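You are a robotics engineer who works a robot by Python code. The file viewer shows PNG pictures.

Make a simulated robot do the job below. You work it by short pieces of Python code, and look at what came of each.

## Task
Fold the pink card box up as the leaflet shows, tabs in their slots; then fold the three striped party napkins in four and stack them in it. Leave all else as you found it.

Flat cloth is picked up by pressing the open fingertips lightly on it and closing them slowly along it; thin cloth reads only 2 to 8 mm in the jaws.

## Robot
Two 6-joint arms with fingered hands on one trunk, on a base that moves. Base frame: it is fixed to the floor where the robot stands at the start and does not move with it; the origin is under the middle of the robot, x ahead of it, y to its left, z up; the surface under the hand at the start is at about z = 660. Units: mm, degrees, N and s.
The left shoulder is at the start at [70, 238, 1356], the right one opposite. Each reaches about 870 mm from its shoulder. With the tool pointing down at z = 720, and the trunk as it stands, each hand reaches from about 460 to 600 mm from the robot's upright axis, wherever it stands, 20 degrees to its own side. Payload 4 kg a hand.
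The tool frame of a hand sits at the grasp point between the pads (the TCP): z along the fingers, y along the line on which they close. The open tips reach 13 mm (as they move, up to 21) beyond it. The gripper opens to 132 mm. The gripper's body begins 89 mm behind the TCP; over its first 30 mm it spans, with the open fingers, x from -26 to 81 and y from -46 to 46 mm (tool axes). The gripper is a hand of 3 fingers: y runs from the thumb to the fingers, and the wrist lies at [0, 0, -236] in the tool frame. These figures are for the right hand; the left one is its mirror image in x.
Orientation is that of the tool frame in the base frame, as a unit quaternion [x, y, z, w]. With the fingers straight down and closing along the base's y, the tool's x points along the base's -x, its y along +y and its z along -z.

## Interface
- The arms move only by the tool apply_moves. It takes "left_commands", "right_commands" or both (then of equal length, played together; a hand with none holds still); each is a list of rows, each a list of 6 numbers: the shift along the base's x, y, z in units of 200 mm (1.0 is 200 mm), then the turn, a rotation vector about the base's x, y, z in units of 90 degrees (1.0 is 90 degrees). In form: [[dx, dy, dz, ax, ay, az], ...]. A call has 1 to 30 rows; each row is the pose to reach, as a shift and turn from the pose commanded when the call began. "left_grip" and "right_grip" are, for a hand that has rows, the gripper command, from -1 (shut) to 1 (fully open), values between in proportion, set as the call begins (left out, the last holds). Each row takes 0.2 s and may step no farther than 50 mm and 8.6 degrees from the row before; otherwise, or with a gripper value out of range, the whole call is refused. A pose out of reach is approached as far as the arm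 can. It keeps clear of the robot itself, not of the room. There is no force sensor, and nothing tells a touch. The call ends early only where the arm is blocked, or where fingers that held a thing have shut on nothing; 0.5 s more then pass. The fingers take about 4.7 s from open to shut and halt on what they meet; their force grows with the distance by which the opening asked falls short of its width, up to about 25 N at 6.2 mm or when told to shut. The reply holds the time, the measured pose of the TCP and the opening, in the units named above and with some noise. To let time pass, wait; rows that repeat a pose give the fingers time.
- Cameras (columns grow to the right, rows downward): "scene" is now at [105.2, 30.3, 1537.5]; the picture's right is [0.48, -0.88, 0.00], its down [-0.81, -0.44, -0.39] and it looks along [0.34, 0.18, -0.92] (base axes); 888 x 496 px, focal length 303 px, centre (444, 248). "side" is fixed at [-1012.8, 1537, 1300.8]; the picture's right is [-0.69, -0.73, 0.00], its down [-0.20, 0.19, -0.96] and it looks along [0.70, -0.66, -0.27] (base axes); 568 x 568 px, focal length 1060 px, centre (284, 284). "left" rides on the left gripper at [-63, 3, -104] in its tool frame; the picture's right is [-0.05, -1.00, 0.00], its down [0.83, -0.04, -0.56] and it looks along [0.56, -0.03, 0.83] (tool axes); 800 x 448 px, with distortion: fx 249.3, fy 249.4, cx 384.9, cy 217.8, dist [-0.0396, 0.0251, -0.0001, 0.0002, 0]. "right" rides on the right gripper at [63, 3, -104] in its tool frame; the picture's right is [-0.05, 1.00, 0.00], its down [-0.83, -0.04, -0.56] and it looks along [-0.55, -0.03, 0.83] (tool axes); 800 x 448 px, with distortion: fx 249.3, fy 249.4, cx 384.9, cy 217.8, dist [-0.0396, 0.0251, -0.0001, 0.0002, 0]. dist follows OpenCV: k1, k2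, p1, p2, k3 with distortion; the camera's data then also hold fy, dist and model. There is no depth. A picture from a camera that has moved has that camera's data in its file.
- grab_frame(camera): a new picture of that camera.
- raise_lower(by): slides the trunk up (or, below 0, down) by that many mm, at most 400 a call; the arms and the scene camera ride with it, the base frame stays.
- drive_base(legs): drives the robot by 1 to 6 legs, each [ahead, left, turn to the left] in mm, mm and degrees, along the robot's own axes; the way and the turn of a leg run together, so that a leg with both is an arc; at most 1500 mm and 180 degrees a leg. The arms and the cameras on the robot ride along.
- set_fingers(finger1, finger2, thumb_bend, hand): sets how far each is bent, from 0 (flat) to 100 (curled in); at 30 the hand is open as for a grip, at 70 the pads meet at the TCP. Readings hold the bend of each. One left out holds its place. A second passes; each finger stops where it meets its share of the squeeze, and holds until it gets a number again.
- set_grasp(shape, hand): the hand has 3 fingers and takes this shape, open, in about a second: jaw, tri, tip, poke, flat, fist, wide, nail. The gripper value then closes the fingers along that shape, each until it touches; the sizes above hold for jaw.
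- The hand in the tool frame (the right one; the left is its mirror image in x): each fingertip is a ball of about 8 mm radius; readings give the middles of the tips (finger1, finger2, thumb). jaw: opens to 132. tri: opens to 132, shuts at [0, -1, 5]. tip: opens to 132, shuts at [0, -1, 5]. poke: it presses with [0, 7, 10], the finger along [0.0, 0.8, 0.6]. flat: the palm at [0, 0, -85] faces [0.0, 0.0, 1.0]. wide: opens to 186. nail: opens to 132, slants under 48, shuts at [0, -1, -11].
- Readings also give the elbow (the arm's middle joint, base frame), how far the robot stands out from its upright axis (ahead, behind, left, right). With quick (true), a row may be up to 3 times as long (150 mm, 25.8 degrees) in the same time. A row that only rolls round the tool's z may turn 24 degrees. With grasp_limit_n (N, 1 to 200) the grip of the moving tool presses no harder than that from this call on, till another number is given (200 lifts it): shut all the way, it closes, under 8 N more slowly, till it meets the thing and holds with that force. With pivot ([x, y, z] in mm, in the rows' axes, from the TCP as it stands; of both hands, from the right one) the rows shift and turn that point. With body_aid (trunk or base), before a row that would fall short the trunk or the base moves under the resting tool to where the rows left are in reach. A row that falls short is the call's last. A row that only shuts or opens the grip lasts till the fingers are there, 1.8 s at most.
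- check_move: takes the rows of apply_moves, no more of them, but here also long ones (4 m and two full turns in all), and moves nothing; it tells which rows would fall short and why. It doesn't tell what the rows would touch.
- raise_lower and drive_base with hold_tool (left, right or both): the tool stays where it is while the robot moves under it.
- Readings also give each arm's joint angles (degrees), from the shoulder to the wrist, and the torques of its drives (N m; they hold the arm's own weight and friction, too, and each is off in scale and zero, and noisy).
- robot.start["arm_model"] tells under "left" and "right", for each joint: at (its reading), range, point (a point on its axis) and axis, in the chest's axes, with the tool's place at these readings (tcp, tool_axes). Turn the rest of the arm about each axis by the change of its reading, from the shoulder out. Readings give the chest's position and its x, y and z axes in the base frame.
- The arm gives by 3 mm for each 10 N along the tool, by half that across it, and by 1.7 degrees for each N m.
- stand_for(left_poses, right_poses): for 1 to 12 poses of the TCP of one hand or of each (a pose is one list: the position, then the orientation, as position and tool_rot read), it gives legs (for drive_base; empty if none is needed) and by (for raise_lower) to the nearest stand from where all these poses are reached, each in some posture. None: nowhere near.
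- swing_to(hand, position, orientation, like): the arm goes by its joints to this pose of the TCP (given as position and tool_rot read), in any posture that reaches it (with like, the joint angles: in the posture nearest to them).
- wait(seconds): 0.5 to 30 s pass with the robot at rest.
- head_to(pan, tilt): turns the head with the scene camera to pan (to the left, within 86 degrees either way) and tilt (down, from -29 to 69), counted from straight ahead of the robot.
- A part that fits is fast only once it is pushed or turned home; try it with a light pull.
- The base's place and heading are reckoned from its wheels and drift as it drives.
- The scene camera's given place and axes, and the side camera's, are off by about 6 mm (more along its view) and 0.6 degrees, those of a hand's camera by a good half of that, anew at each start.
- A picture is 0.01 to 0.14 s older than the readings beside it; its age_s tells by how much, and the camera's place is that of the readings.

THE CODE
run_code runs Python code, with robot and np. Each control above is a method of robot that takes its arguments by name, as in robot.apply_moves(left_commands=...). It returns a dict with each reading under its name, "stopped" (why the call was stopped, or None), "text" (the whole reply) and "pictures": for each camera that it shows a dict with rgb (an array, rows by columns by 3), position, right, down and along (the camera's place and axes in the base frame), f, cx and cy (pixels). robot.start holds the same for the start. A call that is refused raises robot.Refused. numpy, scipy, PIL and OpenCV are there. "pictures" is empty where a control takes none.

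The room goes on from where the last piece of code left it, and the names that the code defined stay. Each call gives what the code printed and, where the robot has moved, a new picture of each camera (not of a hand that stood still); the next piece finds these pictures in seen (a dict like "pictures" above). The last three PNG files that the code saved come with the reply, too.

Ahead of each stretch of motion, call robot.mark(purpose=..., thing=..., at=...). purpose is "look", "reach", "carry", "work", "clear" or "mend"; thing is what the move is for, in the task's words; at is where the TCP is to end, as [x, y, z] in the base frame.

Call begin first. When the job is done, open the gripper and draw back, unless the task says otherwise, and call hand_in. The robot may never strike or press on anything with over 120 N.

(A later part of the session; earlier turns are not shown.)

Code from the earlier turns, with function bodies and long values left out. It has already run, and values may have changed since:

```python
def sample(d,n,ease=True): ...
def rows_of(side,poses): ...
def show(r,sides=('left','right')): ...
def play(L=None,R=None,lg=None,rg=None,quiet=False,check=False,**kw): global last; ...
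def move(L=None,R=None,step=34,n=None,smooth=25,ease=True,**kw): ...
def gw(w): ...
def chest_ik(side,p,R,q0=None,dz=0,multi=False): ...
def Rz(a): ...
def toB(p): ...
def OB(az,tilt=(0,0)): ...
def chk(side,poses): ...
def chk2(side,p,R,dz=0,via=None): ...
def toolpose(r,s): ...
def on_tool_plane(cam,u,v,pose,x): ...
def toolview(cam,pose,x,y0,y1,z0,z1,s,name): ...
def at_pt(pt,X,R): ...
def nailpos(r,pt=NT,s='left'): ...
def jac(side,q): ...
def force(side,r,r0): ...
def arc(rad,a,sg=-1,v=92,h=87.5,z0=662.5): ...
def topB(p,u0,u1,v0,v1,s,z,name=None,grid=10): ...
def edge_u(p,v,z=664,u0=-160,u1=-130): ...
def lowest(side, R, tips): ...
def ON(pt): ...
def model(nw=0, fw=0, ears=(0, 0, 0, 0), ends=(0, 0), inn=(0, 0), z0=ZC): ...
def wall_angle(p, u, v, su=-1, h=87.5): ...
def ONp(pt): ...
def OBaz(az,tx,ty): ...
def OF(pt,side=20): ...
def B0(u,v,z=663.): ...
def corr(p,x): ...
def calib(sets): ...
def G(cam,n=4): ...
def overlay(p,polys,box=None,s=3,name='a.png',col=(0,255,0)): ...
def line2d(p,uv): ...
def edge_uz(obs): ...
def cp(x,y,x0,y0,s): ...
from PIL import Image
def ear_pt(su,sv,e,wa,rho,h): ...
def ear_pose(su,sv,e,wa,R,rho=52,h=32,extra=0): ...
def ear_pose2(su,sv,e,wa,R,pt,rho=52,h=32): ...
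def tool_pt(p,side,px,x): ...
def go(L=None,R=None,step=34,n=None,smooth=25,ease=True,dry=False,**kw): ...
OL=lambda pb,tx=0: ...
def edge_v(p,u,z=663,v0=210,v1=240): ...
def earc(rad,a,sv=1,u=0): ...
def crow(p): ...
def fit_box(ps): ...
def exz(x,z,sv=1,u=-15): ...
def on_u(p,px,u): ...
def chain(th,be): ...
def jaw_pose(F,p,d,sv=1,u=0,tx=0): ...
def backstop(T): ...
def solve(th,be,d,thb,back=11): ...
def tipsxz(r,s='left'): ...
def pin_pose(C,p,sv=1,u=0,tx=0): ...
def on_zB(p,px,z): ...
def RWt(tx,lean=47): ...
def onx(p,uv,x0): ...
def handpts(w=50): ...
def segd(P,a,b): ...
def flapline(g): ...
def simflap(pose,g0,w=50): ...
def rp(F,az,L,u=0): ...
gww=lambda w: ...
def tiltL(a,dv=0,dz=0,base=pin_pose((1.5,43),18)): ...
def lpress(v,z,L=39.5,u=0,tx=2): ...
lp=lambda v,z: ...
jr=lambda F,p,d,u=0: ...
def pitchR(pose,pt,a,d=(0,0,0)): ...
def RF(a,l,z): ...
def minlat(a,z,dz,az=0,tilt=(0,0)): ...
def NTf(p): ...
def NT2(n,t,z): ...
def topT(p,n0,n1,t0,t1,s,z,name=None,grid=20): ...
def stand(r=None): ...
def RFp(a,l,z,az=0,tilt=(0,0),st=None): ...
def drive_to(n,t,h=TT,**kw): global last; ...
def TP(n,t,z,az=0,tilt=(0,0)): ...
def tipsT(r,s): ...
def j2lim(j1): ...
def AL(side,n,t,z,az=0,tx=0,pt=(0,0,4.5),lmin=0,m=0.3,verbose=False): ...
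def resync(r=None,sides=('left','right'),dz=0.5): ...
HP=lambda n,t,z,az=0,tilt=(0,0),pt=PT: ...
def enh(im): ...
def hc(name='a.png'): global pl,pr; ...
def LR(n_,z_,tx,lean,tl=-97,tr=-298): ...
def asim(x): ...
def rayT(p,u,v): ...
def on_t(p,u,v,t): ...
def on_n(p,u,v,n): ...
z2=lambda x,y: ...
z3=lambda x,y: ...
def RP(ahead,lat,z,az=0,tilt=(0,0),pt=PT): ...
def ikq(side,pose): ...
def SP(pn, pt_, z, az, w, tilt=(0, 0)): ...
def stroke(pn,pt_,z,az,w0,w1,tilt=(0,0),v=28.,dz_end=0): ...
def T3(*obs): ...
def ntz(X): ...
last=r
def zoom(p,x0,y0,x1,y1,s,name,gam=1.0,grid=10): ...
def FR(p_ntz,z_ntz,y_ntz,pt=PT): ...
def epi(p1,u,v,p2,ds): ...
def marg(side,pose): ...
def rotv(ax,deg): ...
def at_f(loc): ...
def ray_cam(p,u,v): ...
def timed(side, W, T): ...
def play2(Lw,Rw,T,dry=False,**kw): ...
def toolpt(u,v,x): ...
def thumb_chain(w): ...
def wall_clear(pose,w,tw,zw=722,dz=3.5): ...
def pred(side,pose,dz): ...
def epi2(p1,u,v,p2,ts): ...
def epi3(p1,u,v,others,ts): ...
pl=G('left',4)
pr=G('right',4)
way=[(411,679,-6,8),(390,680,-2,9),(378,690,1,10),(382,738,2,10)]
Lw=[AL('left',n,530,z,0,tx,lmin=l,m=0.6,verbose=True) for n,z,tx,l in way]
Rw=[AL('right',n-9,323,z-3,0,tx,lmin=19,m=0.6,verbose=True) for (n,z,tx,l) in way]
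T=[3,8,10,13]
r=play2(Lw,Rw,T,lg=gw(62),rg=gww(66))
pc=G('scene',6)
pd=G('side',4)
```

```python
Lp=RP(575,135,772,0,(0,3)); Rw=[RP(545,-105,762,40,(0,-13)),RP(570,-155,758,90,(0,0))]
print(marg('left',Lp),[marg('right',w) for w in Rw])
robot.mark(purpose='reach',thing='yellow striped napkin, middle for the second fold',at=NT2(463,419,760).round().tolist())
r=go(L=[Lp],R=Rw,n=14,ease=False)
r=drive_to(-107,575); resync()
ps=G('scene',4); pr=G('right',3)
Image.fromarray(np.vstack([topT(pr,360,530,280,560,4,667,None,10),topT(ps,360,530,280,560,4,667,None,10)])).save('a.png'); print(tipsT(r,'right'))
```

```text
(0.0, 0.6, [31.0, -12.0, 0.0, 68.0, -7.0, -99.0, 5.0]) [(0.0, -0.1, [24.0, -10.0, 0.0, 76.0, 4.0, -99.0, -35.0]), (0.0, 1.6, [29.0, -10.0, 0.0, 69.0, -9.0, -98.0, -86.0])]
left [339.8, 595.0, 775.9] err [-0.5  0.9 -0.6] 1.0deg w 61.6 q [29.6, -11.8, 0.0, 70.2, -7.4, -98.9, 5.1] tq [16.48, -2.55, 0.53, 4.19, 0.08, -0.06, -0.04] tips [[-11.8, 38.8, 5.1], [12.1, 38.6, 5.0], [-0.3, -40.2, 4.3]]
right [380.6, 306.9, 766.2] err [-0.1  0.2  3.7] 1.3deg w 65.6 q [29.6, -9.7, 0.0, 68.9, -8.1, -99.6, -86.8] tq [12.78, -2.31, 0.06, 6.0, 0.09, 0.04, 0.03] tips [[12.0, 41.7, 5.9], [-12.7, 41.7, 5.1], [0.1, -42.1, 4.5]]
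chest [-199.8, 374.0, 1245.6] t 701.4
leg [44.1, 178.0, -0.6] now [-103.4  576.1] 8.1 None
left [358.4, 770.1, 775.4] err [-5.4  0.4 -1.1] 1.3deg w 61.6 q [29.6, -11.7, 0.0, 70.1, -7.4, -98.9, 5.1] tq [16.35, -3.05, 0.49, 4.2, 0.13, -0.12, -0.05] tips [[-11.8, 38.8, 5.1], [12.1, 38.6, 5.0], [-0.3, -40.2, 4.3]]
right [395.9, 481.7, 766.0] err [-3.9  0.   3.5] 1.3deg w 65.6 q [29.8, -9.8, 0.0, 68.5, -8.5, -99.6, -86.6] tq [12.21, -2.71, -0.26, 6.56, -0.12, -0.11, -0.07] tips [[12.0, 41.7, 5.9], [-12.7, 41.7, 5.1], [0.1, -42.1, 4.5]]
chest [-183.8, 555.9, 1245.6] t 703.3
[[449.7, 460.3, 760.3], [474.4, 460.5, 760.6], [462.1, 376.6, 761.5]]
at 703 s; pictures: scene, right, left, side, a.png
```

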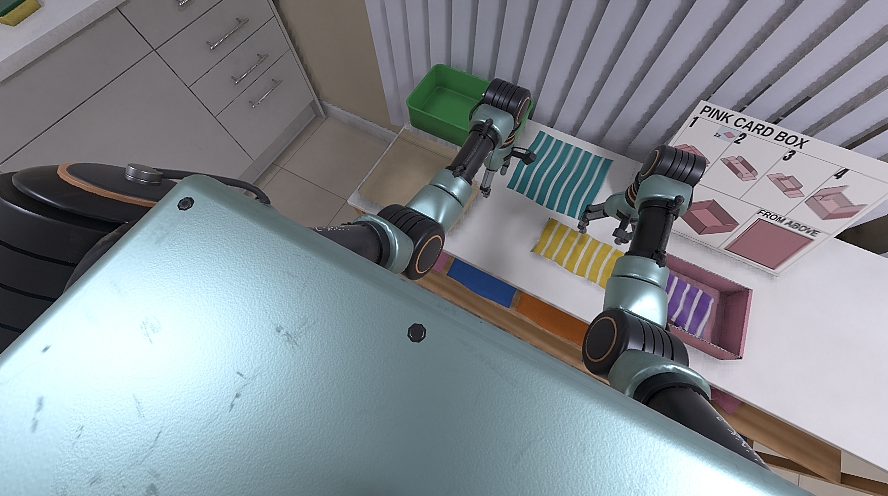

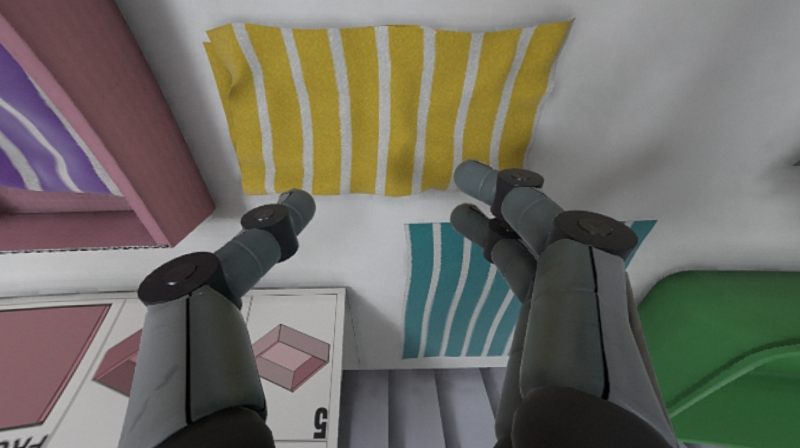

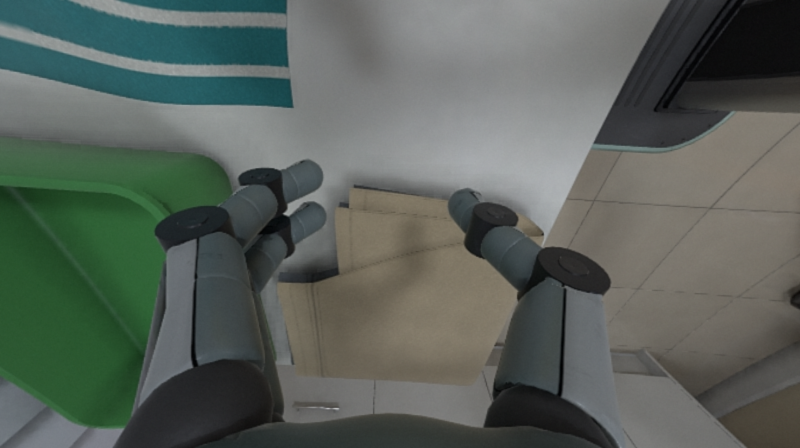

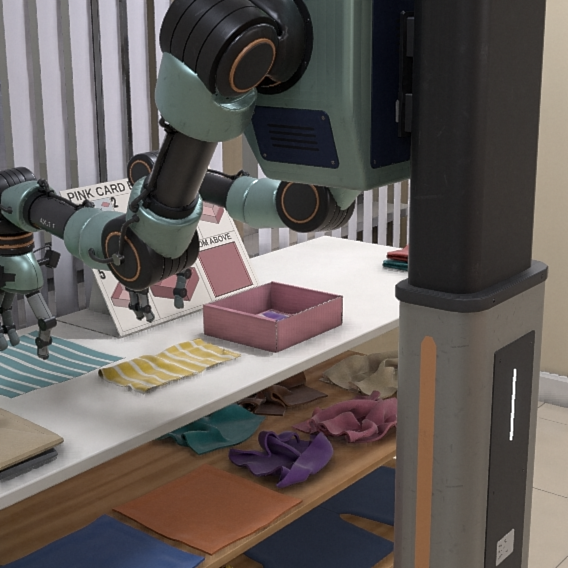

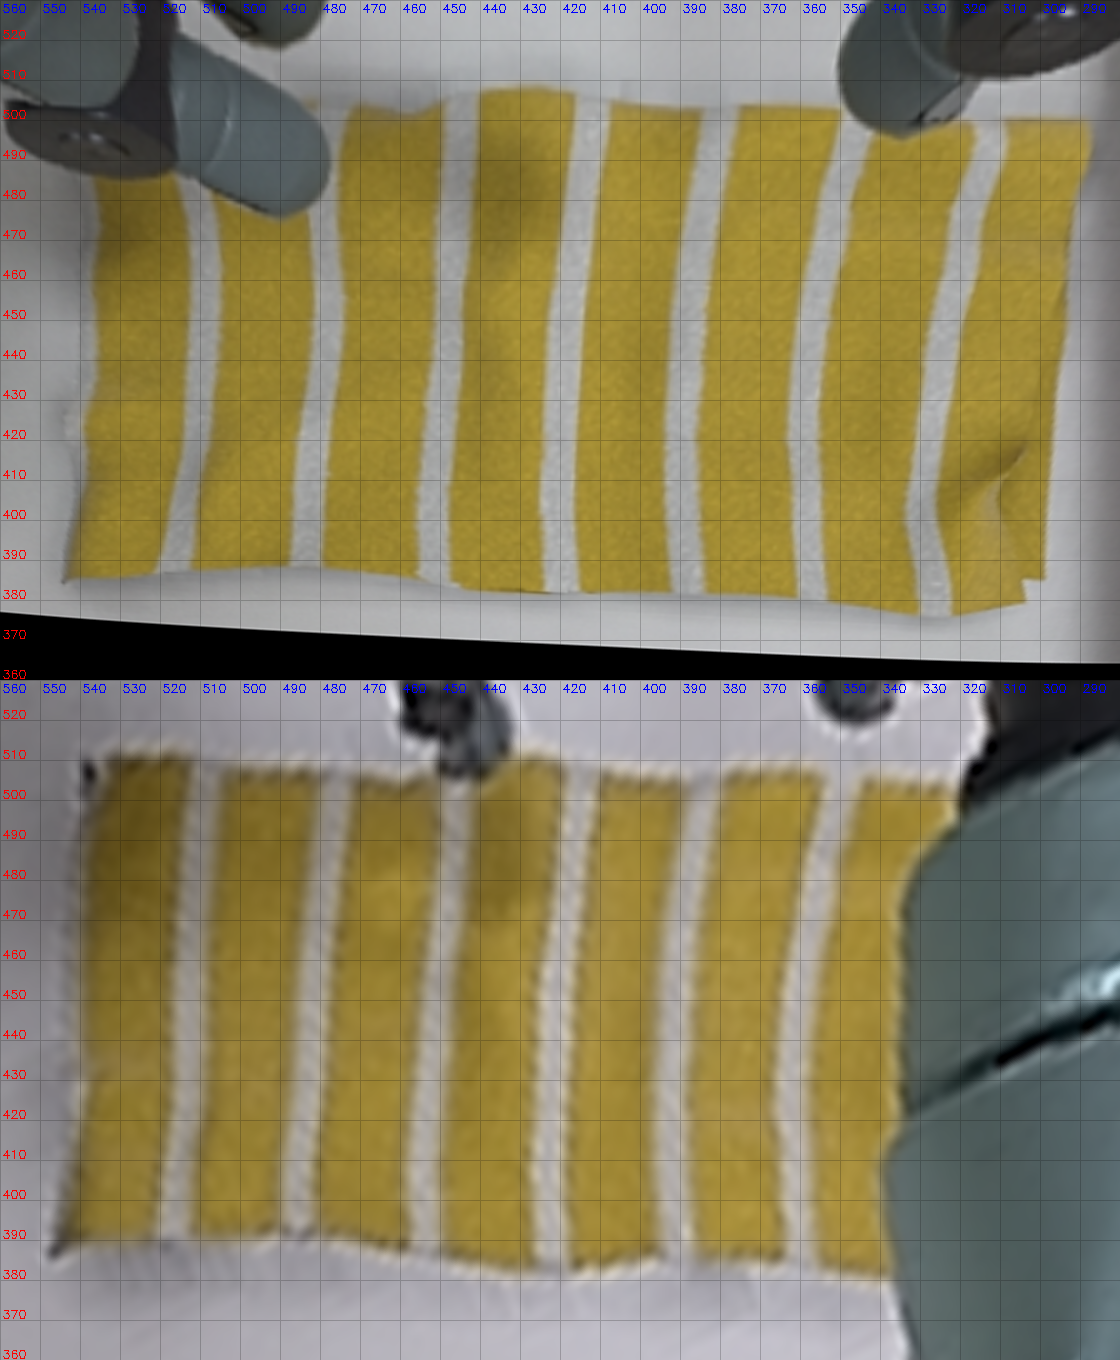

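```python
r0=last
P1=HP(457,418.5,690,87,(0,-1.6)); P2=HP(457,418.5,665.6,87,(0,-1.6))
print(marg('right',P1),marg('right',P2))
robot.mark(purpose='reach',thing='yellow striped napkin, middle for the second fold',at=P2[0].round().tolist())
r=play2(None,[P1,P2],[4,8])
print(tipsT(r,'right'),force('right',r,r0),r['right_bend']); pr=G('right',2); zoom(pr,50,0,750,330,2,'a.png',grid=0);
Image.fromarray(topT(pr,370,530,280,560,5,665,None,10)).save('c.png')
```

```text
(0.0, 3.3, [29.0, -8.0, 0.0, 57.0, -6.0, -86.0, -83.0]) (0.0, 4.0, [30.0, -8.0, 0.0, 51.0, -5.0, -81.0, -82.0])
right [391.4, 479.5, 675.8] err [ 0.4 -1.1  5.7] 1.1deg w 65.6 q [30.6, -7.6, 0.0, 51.0, -4.9, -82.6, -82.8] tq [11.15, -2.52, -0.12, 4.61, 0.09, 0.25, -0.04] tips [[12.0, 41.7, 5.9], [-12.7, 41.7, 5.1], [0.1, -42.1, 4.5]]
chest [-184.9, 554.7, 1245.7] t 705.4
[[447.0, 459.5, 671.3], [471.7, 458.4, 671.6], [455.2, 375.3, 670.2]] [-2.1 -0.5  5.7] [50.0, 50.0, 49.0]
at 705 s; pictures: scene, right, side, a.png, c.png
```

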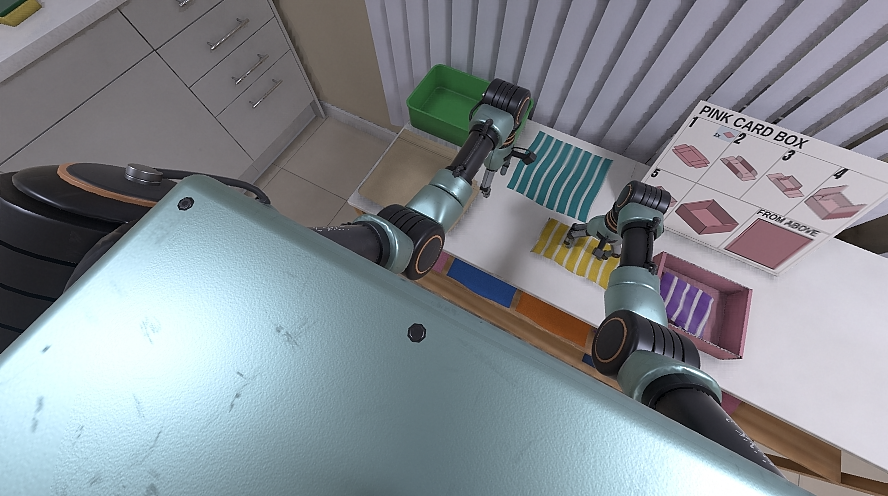

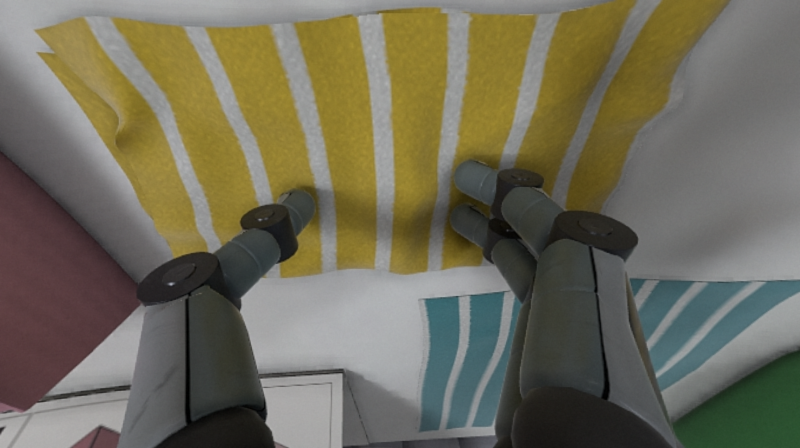

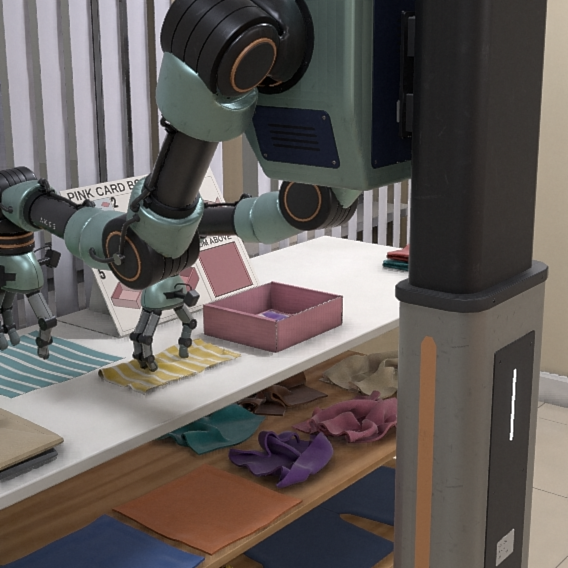

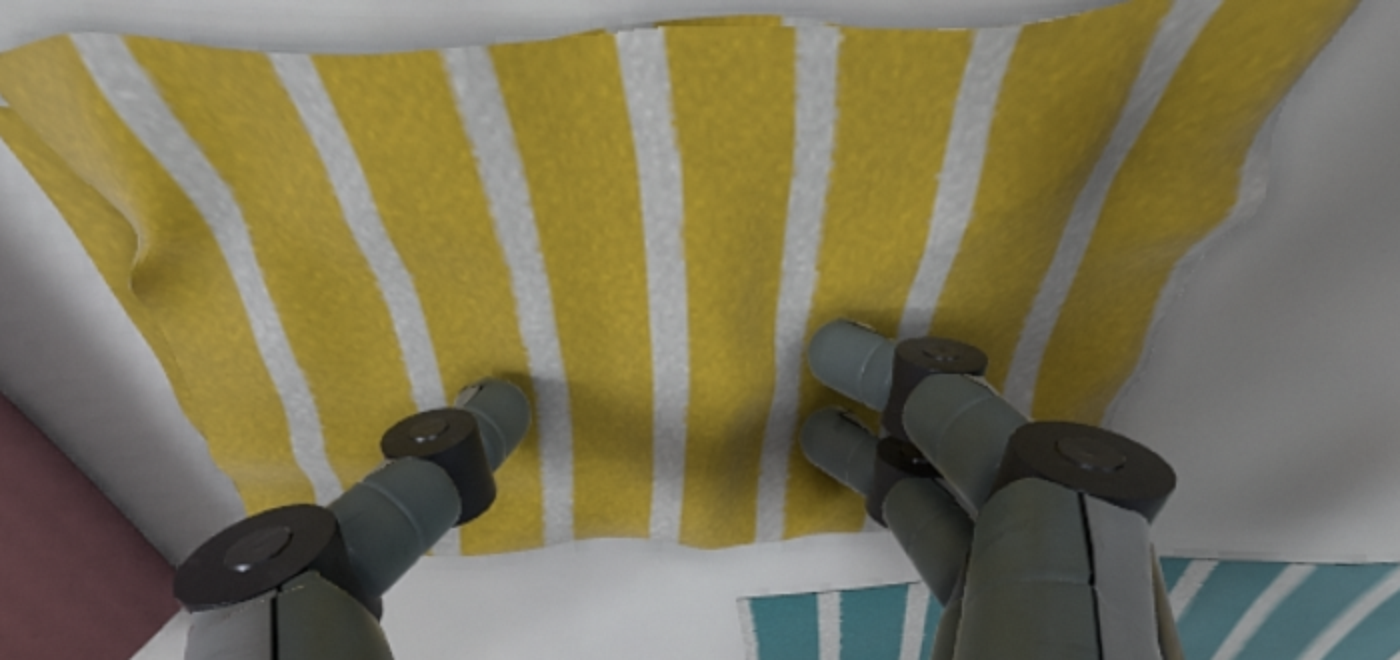

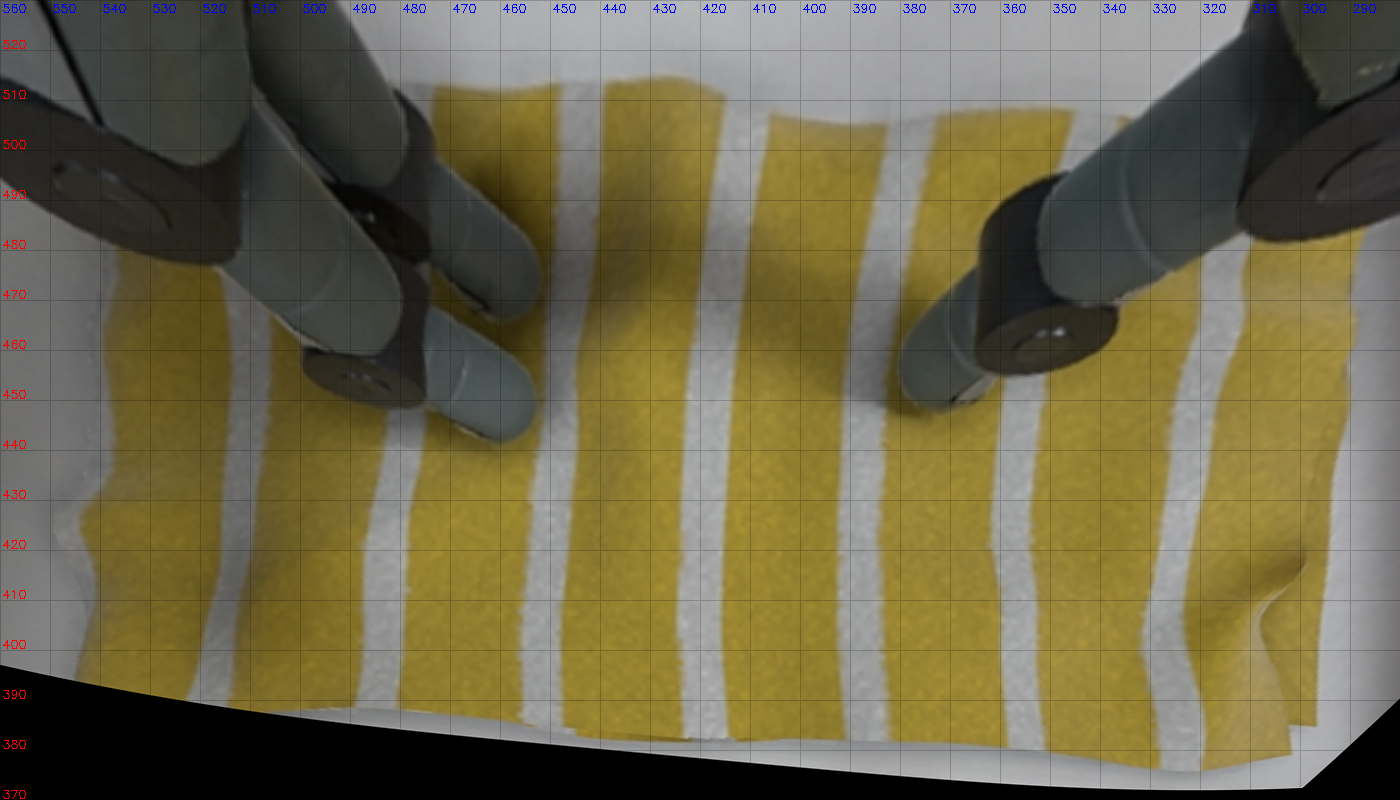

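```python
pa=pr
P2=HP(457,418.5,664.4,87,(0,-1.4))
robot.mark(purpose='work',thing='yellow striped napkin: pinch for the second fold',at=P2[0].round().tolist())
r=play(R=[P2]*3,rg=gww(48),grasp_limit_n=10)
print(tipsT(r,'right'),force('right',r,r0),r['right_bend']); pr=G('right',2); zoom(pr,50,0,750,330,2,'a.png',grid=0);
Image.fromarray(topT(pr,370,530,280,560,5,665,None,10)).save('c.png')
pd=G('side',4); zoom(pd,80,300,260,410,7,'b.png');
```

```text
right [392.8, 479.3, 675.4] err [ 1.8 -1.4  6.5] 1.1deg w 45.9 q [30.8, -7.8, 0.0, 50.5, -5.6, -82.3, -82.5] tq [9.99, -2.55, -0.2, 4.34, 0.53, 0.12, -0.07] tips [[11.7, 28.3, 5.3], [-12.5, 29.0, 4.6], [0.0, -32.2, 2.9]]
chest [-184.7, 554.5, 1245.6] t 706.5
[[448.1, 445.7, 670.8], [472.3, 445.3, 671.1], [457.1, 384.7, 672.0]] [-1.4 -0.7  6.8] [58.0, 57.0, 55.0]
at 707 s; pictures: scene, right, side, a.png, c.png, b.png
```

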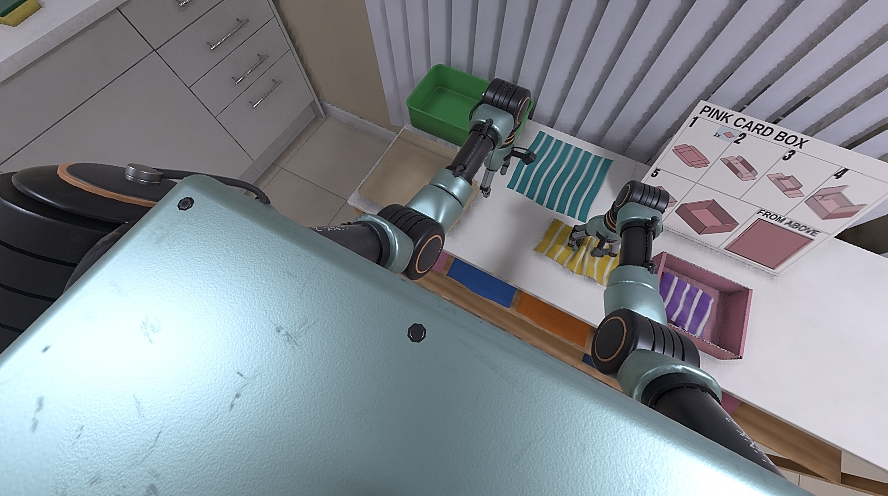

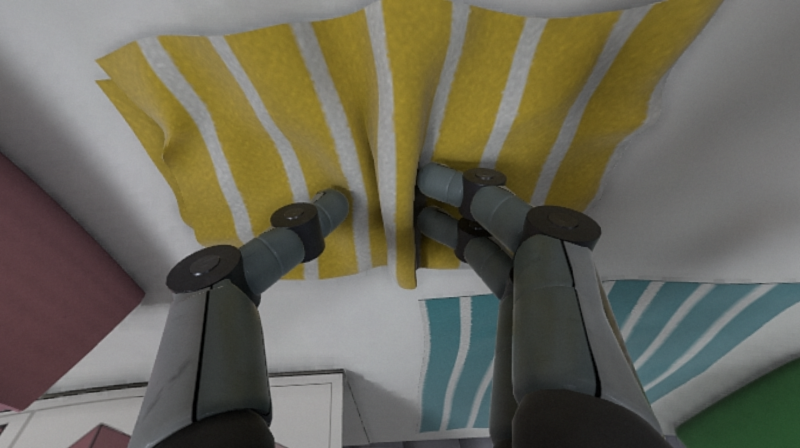

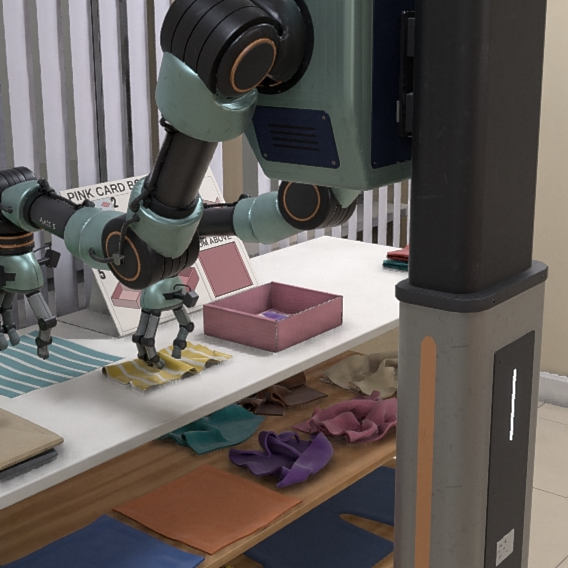

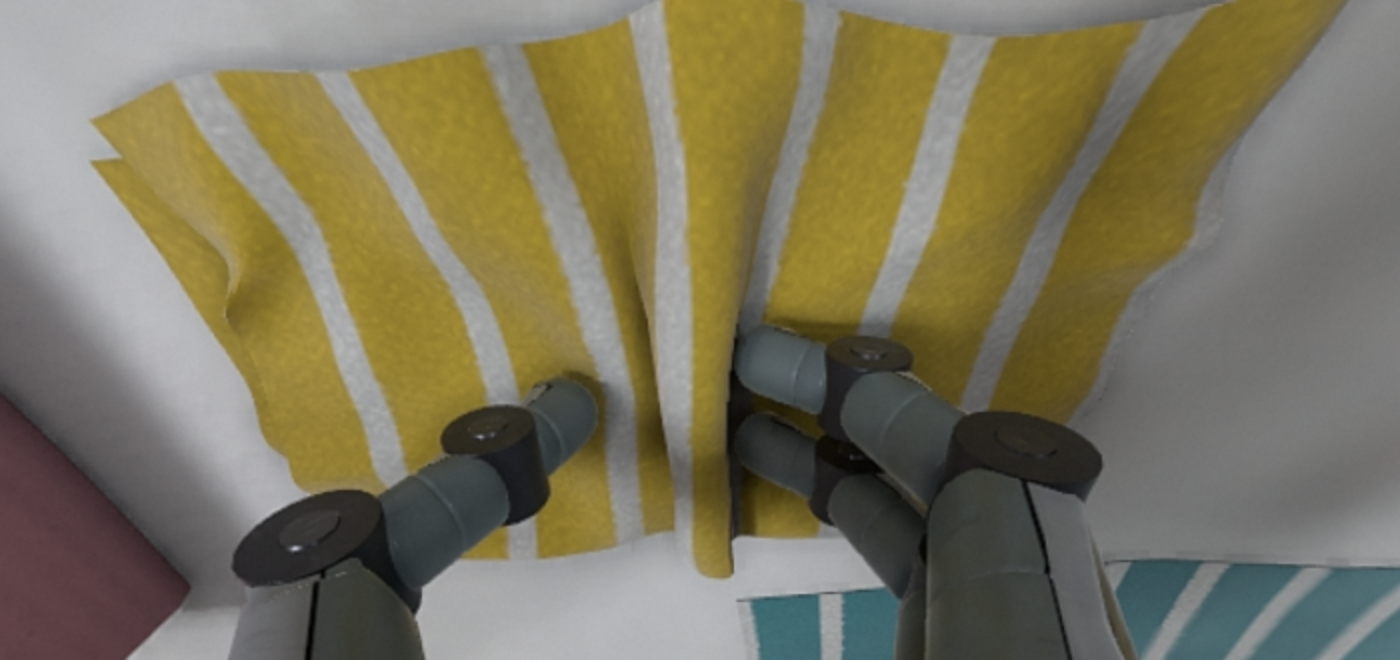

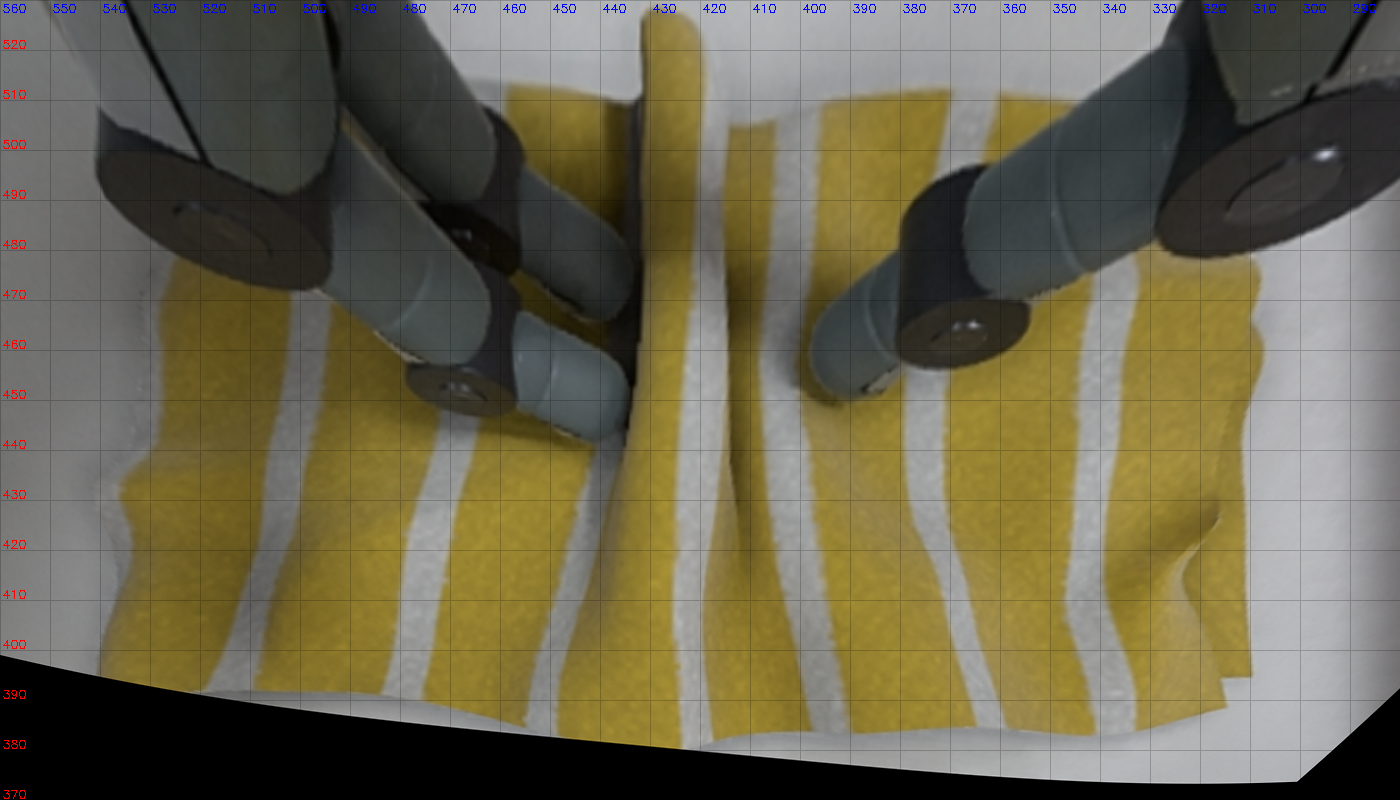

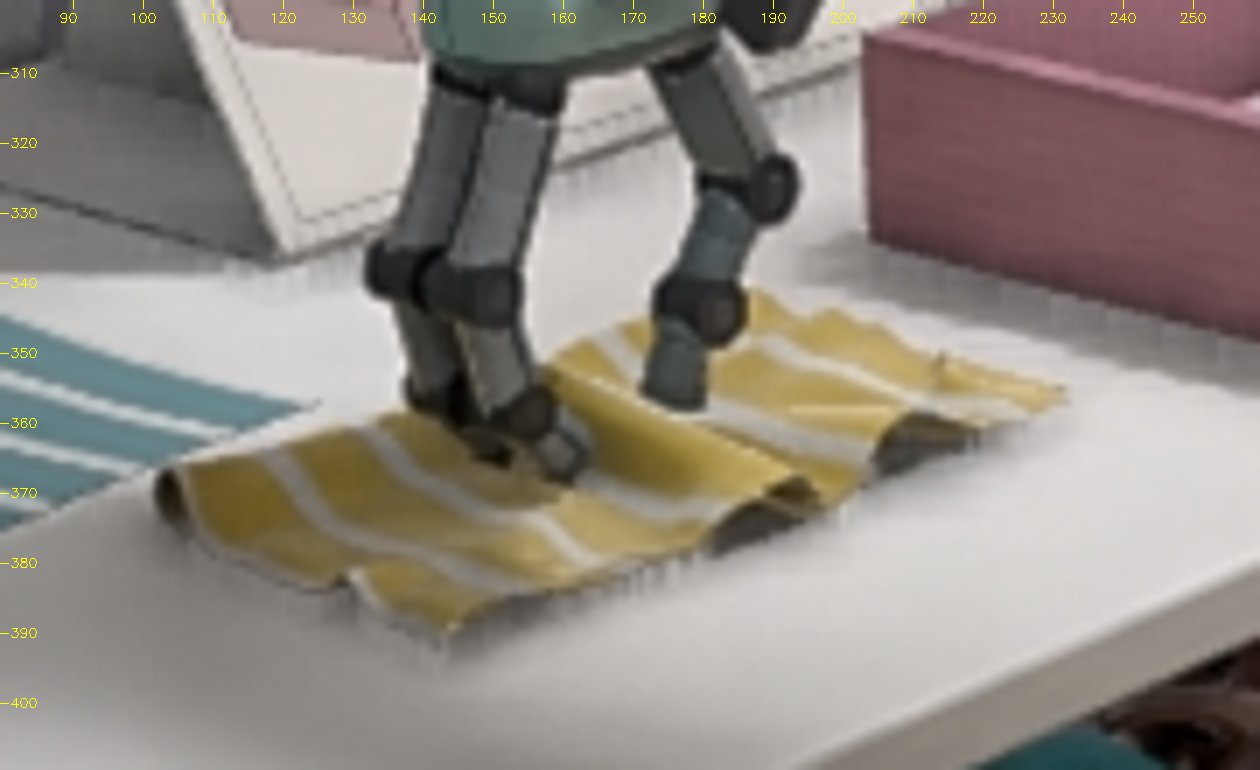

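```python
P2=HP(457,418.5,664.0,87,(0,-3.2))
r=play(R=[P2]*3,rg=gww(26),grasp_limit_n=10)
print(tipsT(r,'right'),force('right',r,r0),r['right_bend']); pr=G('right',2); zoom(pr,50,0,750,330,2,'a.png',grid=0);
Image.fromarray(topT(pr,370,530,280,560,5,665,None,10)).save('c.png')
pd=G('side',4); zoom(pd,80,300,260,410,7,'b.png');
```

```text
right [392.4, 480.0, 674.1] err [ 1.4 -0.5  5.6] 1.1deg w 21.1 q [30.7, -6.9, 0.0, 50.5, -2.7, -82.1, -83.4] tq [10.46, -1.74, 0.06, 4.67, 0.08, -0.13, -0.03] tips [[11.3, 12.9, 4.0], [-13.1, 13.9, 5.0], [0.0, -15.0, 0.8]]
chest [-184.6, 554.6, 1245.7] t 707.9
[[447.6, 431.1, 671.1], [472.0, 431.1, 669.6], [457.6, 402.6, 672.5]] [-0.4  0.7  4.7] [67.0, 67.0, 64.0]
at 708 s; pictures: scene, right, side, a.png, c.png, b.png
```

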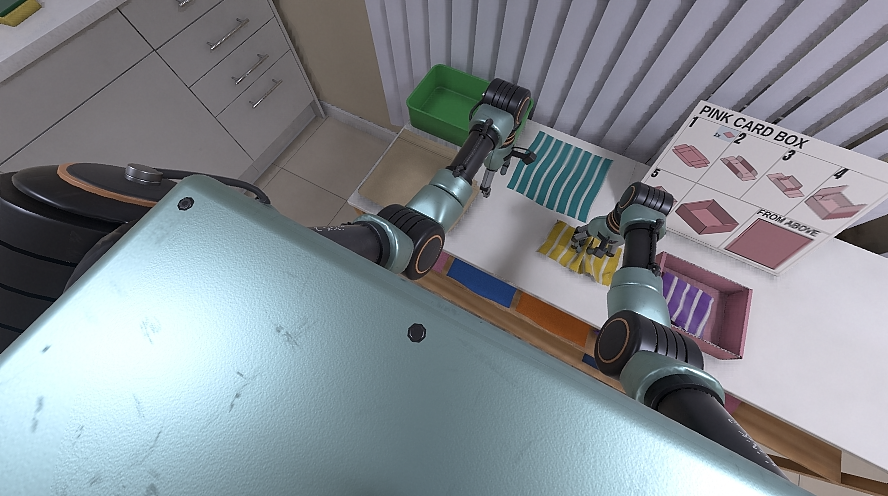

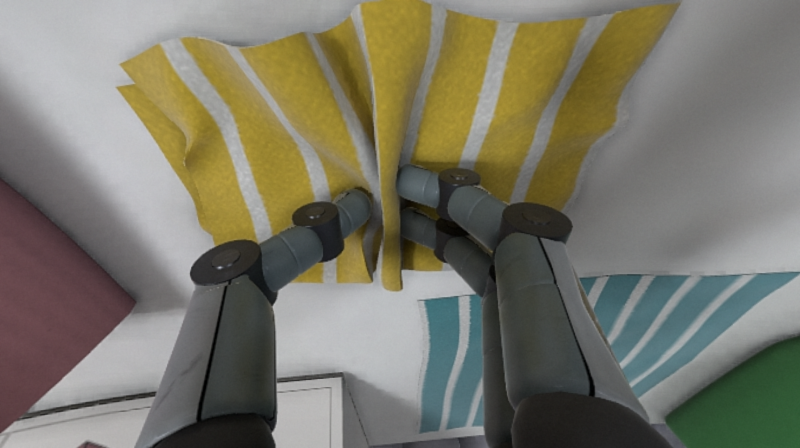

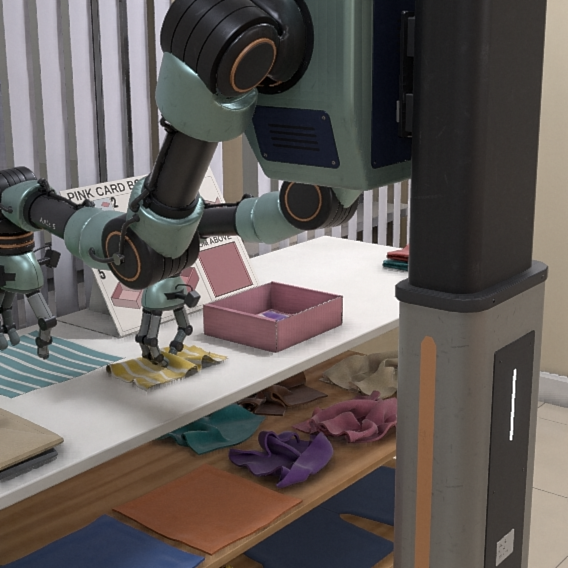

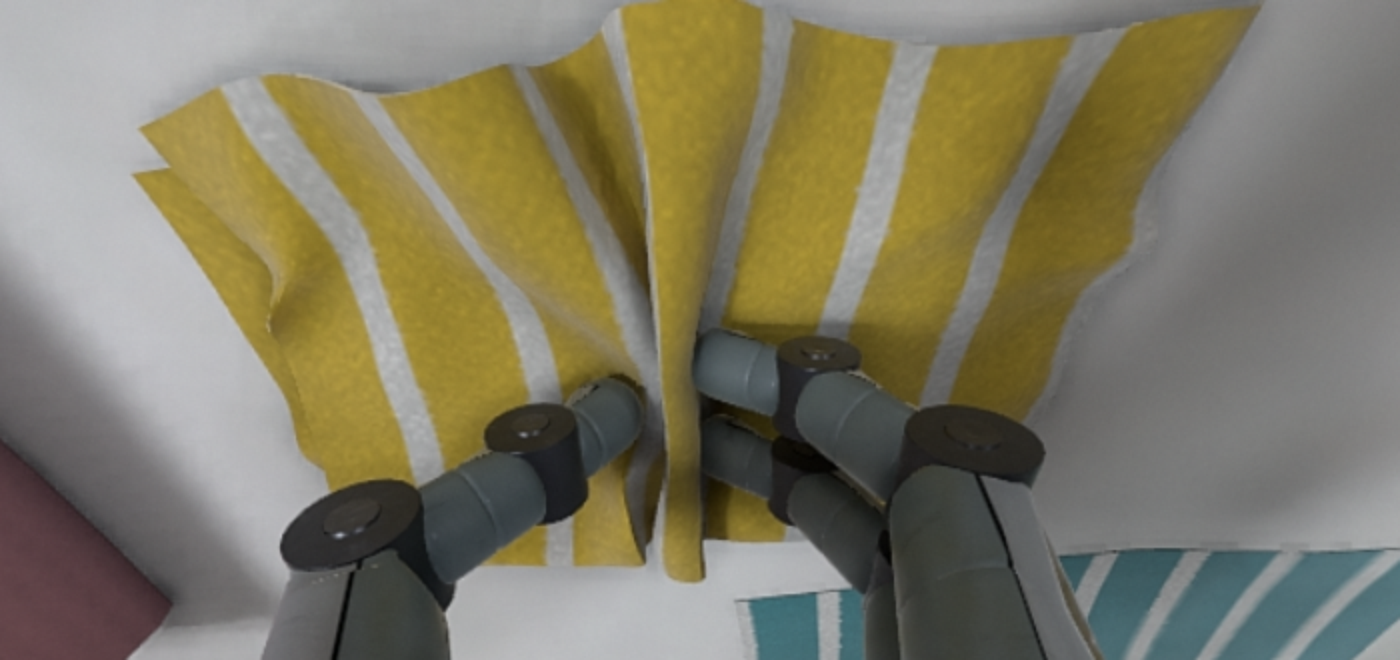

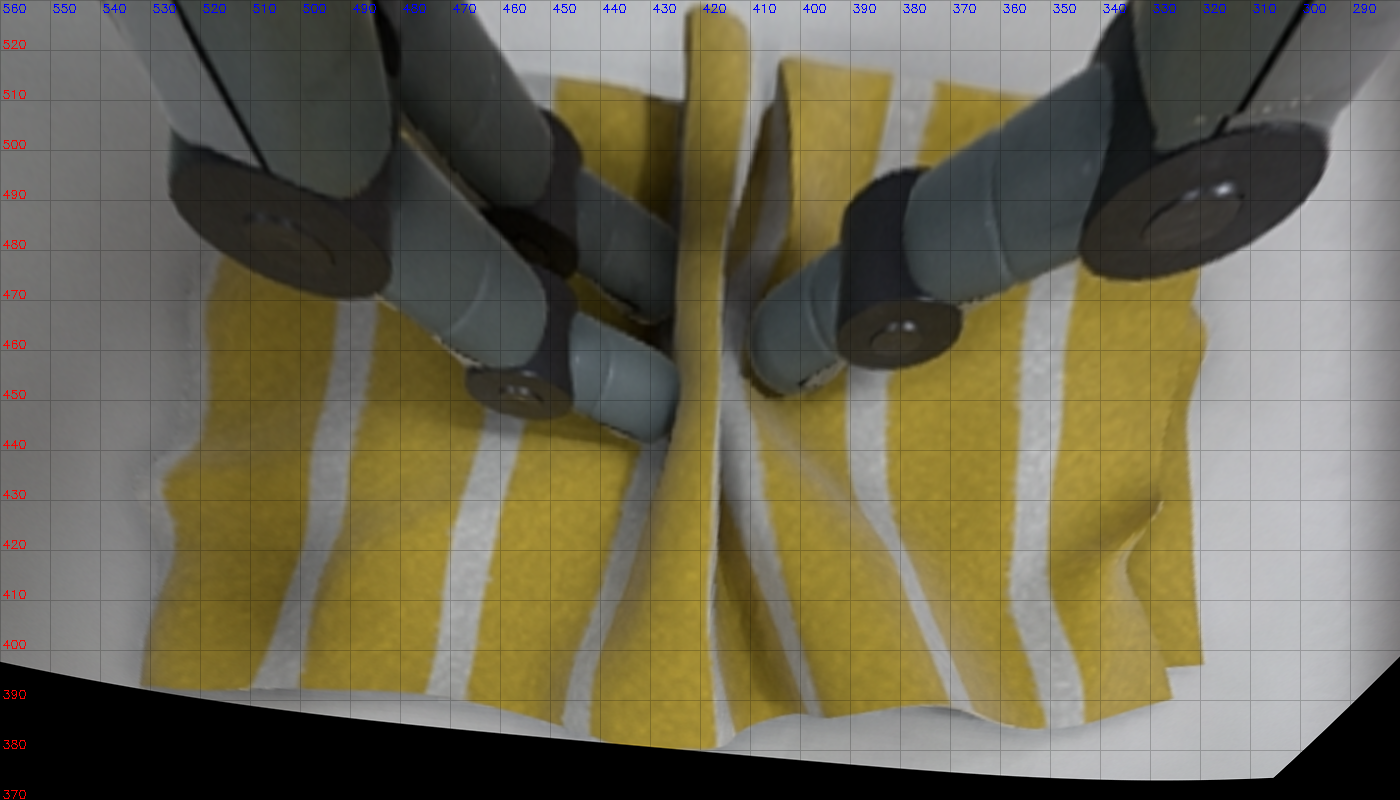

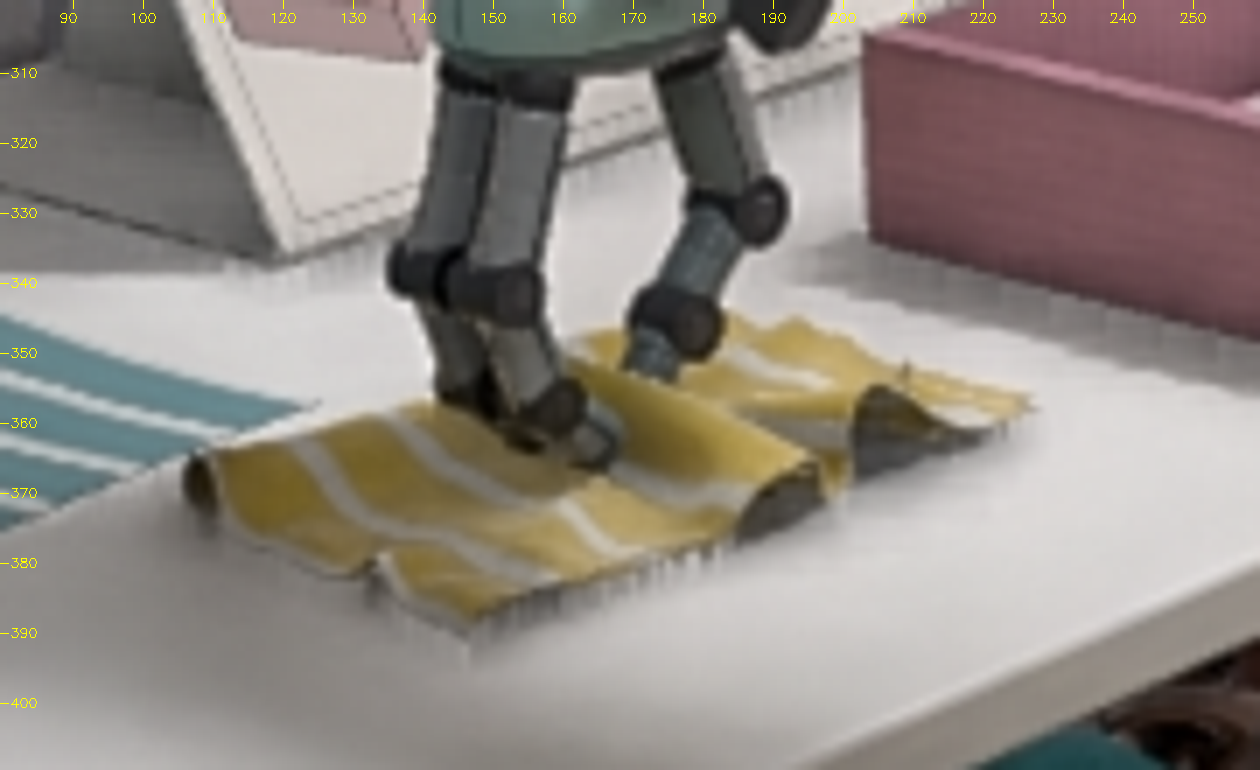

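```python
P2=HP(457,418.5,663.8,87,(0,-4.5))
r=play(R=[P2]*3,rg=-1,grasp_limit_n=10)
print(tipsT(r,'right'),r['right_fingertips']); pa=G('right',2)
ok=np.array(r['right_fingertips'])[:2,1].mean()-r['right_fingertips'][2][1]<19
W=[HP(457,418,720,88,(0,-3)),HP(459,418,800,90,(-2,-4)),HP(465,418,862,90,(-7,-6))]
print([marg('right',w) for w in W])
robot.mark(purpose='carry',thing='yellow striped napkin',at=W[-1][0].round().tolist())
if ok: r=play2(None,W,[4,8,12]); print(tipsT(r,'right'))
pr=G('right',2); Image.fromarray(np.vstack([zoom(pa,100,0,700,320,2,None,grid=0),zoom(pr,100,0,700,320,2,None,grid=0)])).save('a.png')
pd=G('side',4); zoom(pd,90,210,250,390,7,'b.png',gam=0.8);
ps=G('scene',4); zoom(ps,550,160,690,290,8,'c.png');
```

```text
right [391.9, 479.3, 673.5] err [ 0.9 -1.1  5.2] 1.0deg w 12.4 q [30.5, -6.4, 0.0, 50.8, -1.2, -82.1, -83.9] tq [10.82, -2.03, 0.1, 4.77, 0.12, -0.04, -0.03] tips [[11.8, 8.0, 3.2], [-11.6, 8.2, 2.9], [-0.3, -9.8, 1.2]]
chest [-184.7, 554.5, 1245.7] t 709.0
[[446.3, 425.7, 671.1], [469.6, 424.8, 671.0], [457.5, 407.2, 671.6]] [[11.8, 8.0, 3.2], [-11.6, 8.2, 2.9], [-0.3, -9.8, 1.2]]
[(0.0, 3.2, [28.0, -8.0, 0.0, 64.0, -4.0, -92.0, -84.0]), (0.0, 2.3, [28.0, -9.0, 0.0, 79.0, -4.0, -104.0, -87.0]), (0.0, 2.3, [28.0, -9.0, 0.0, 89.0, -3.0, -110.0, -87.0])]
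right [398.4, 480.3, 871.1] err [-0.1 -0.6  4.7] 1.3deg w 4.1 q [29.0, -8.7, 0.0, 89.3, -2.0, -112.1, -87.7] tq [12.6, -1.75, -0.15, 5.53, 0.16, 0.09, -0.01] tips [[11.5, 5.2, 4.5], [-11.9, 5.9, 4.5], [-0.5, -8.7, 2.5]]
chest [-184.2, 554.5, 1245.6] t 711.8
[[453.2, 422.5, 866.0], [476.5, 423.3, 868.5], [465.2, 408.6, 867.8]]
at 713 s; pictures: scene, right, side, a.png, b.png, c.png
```

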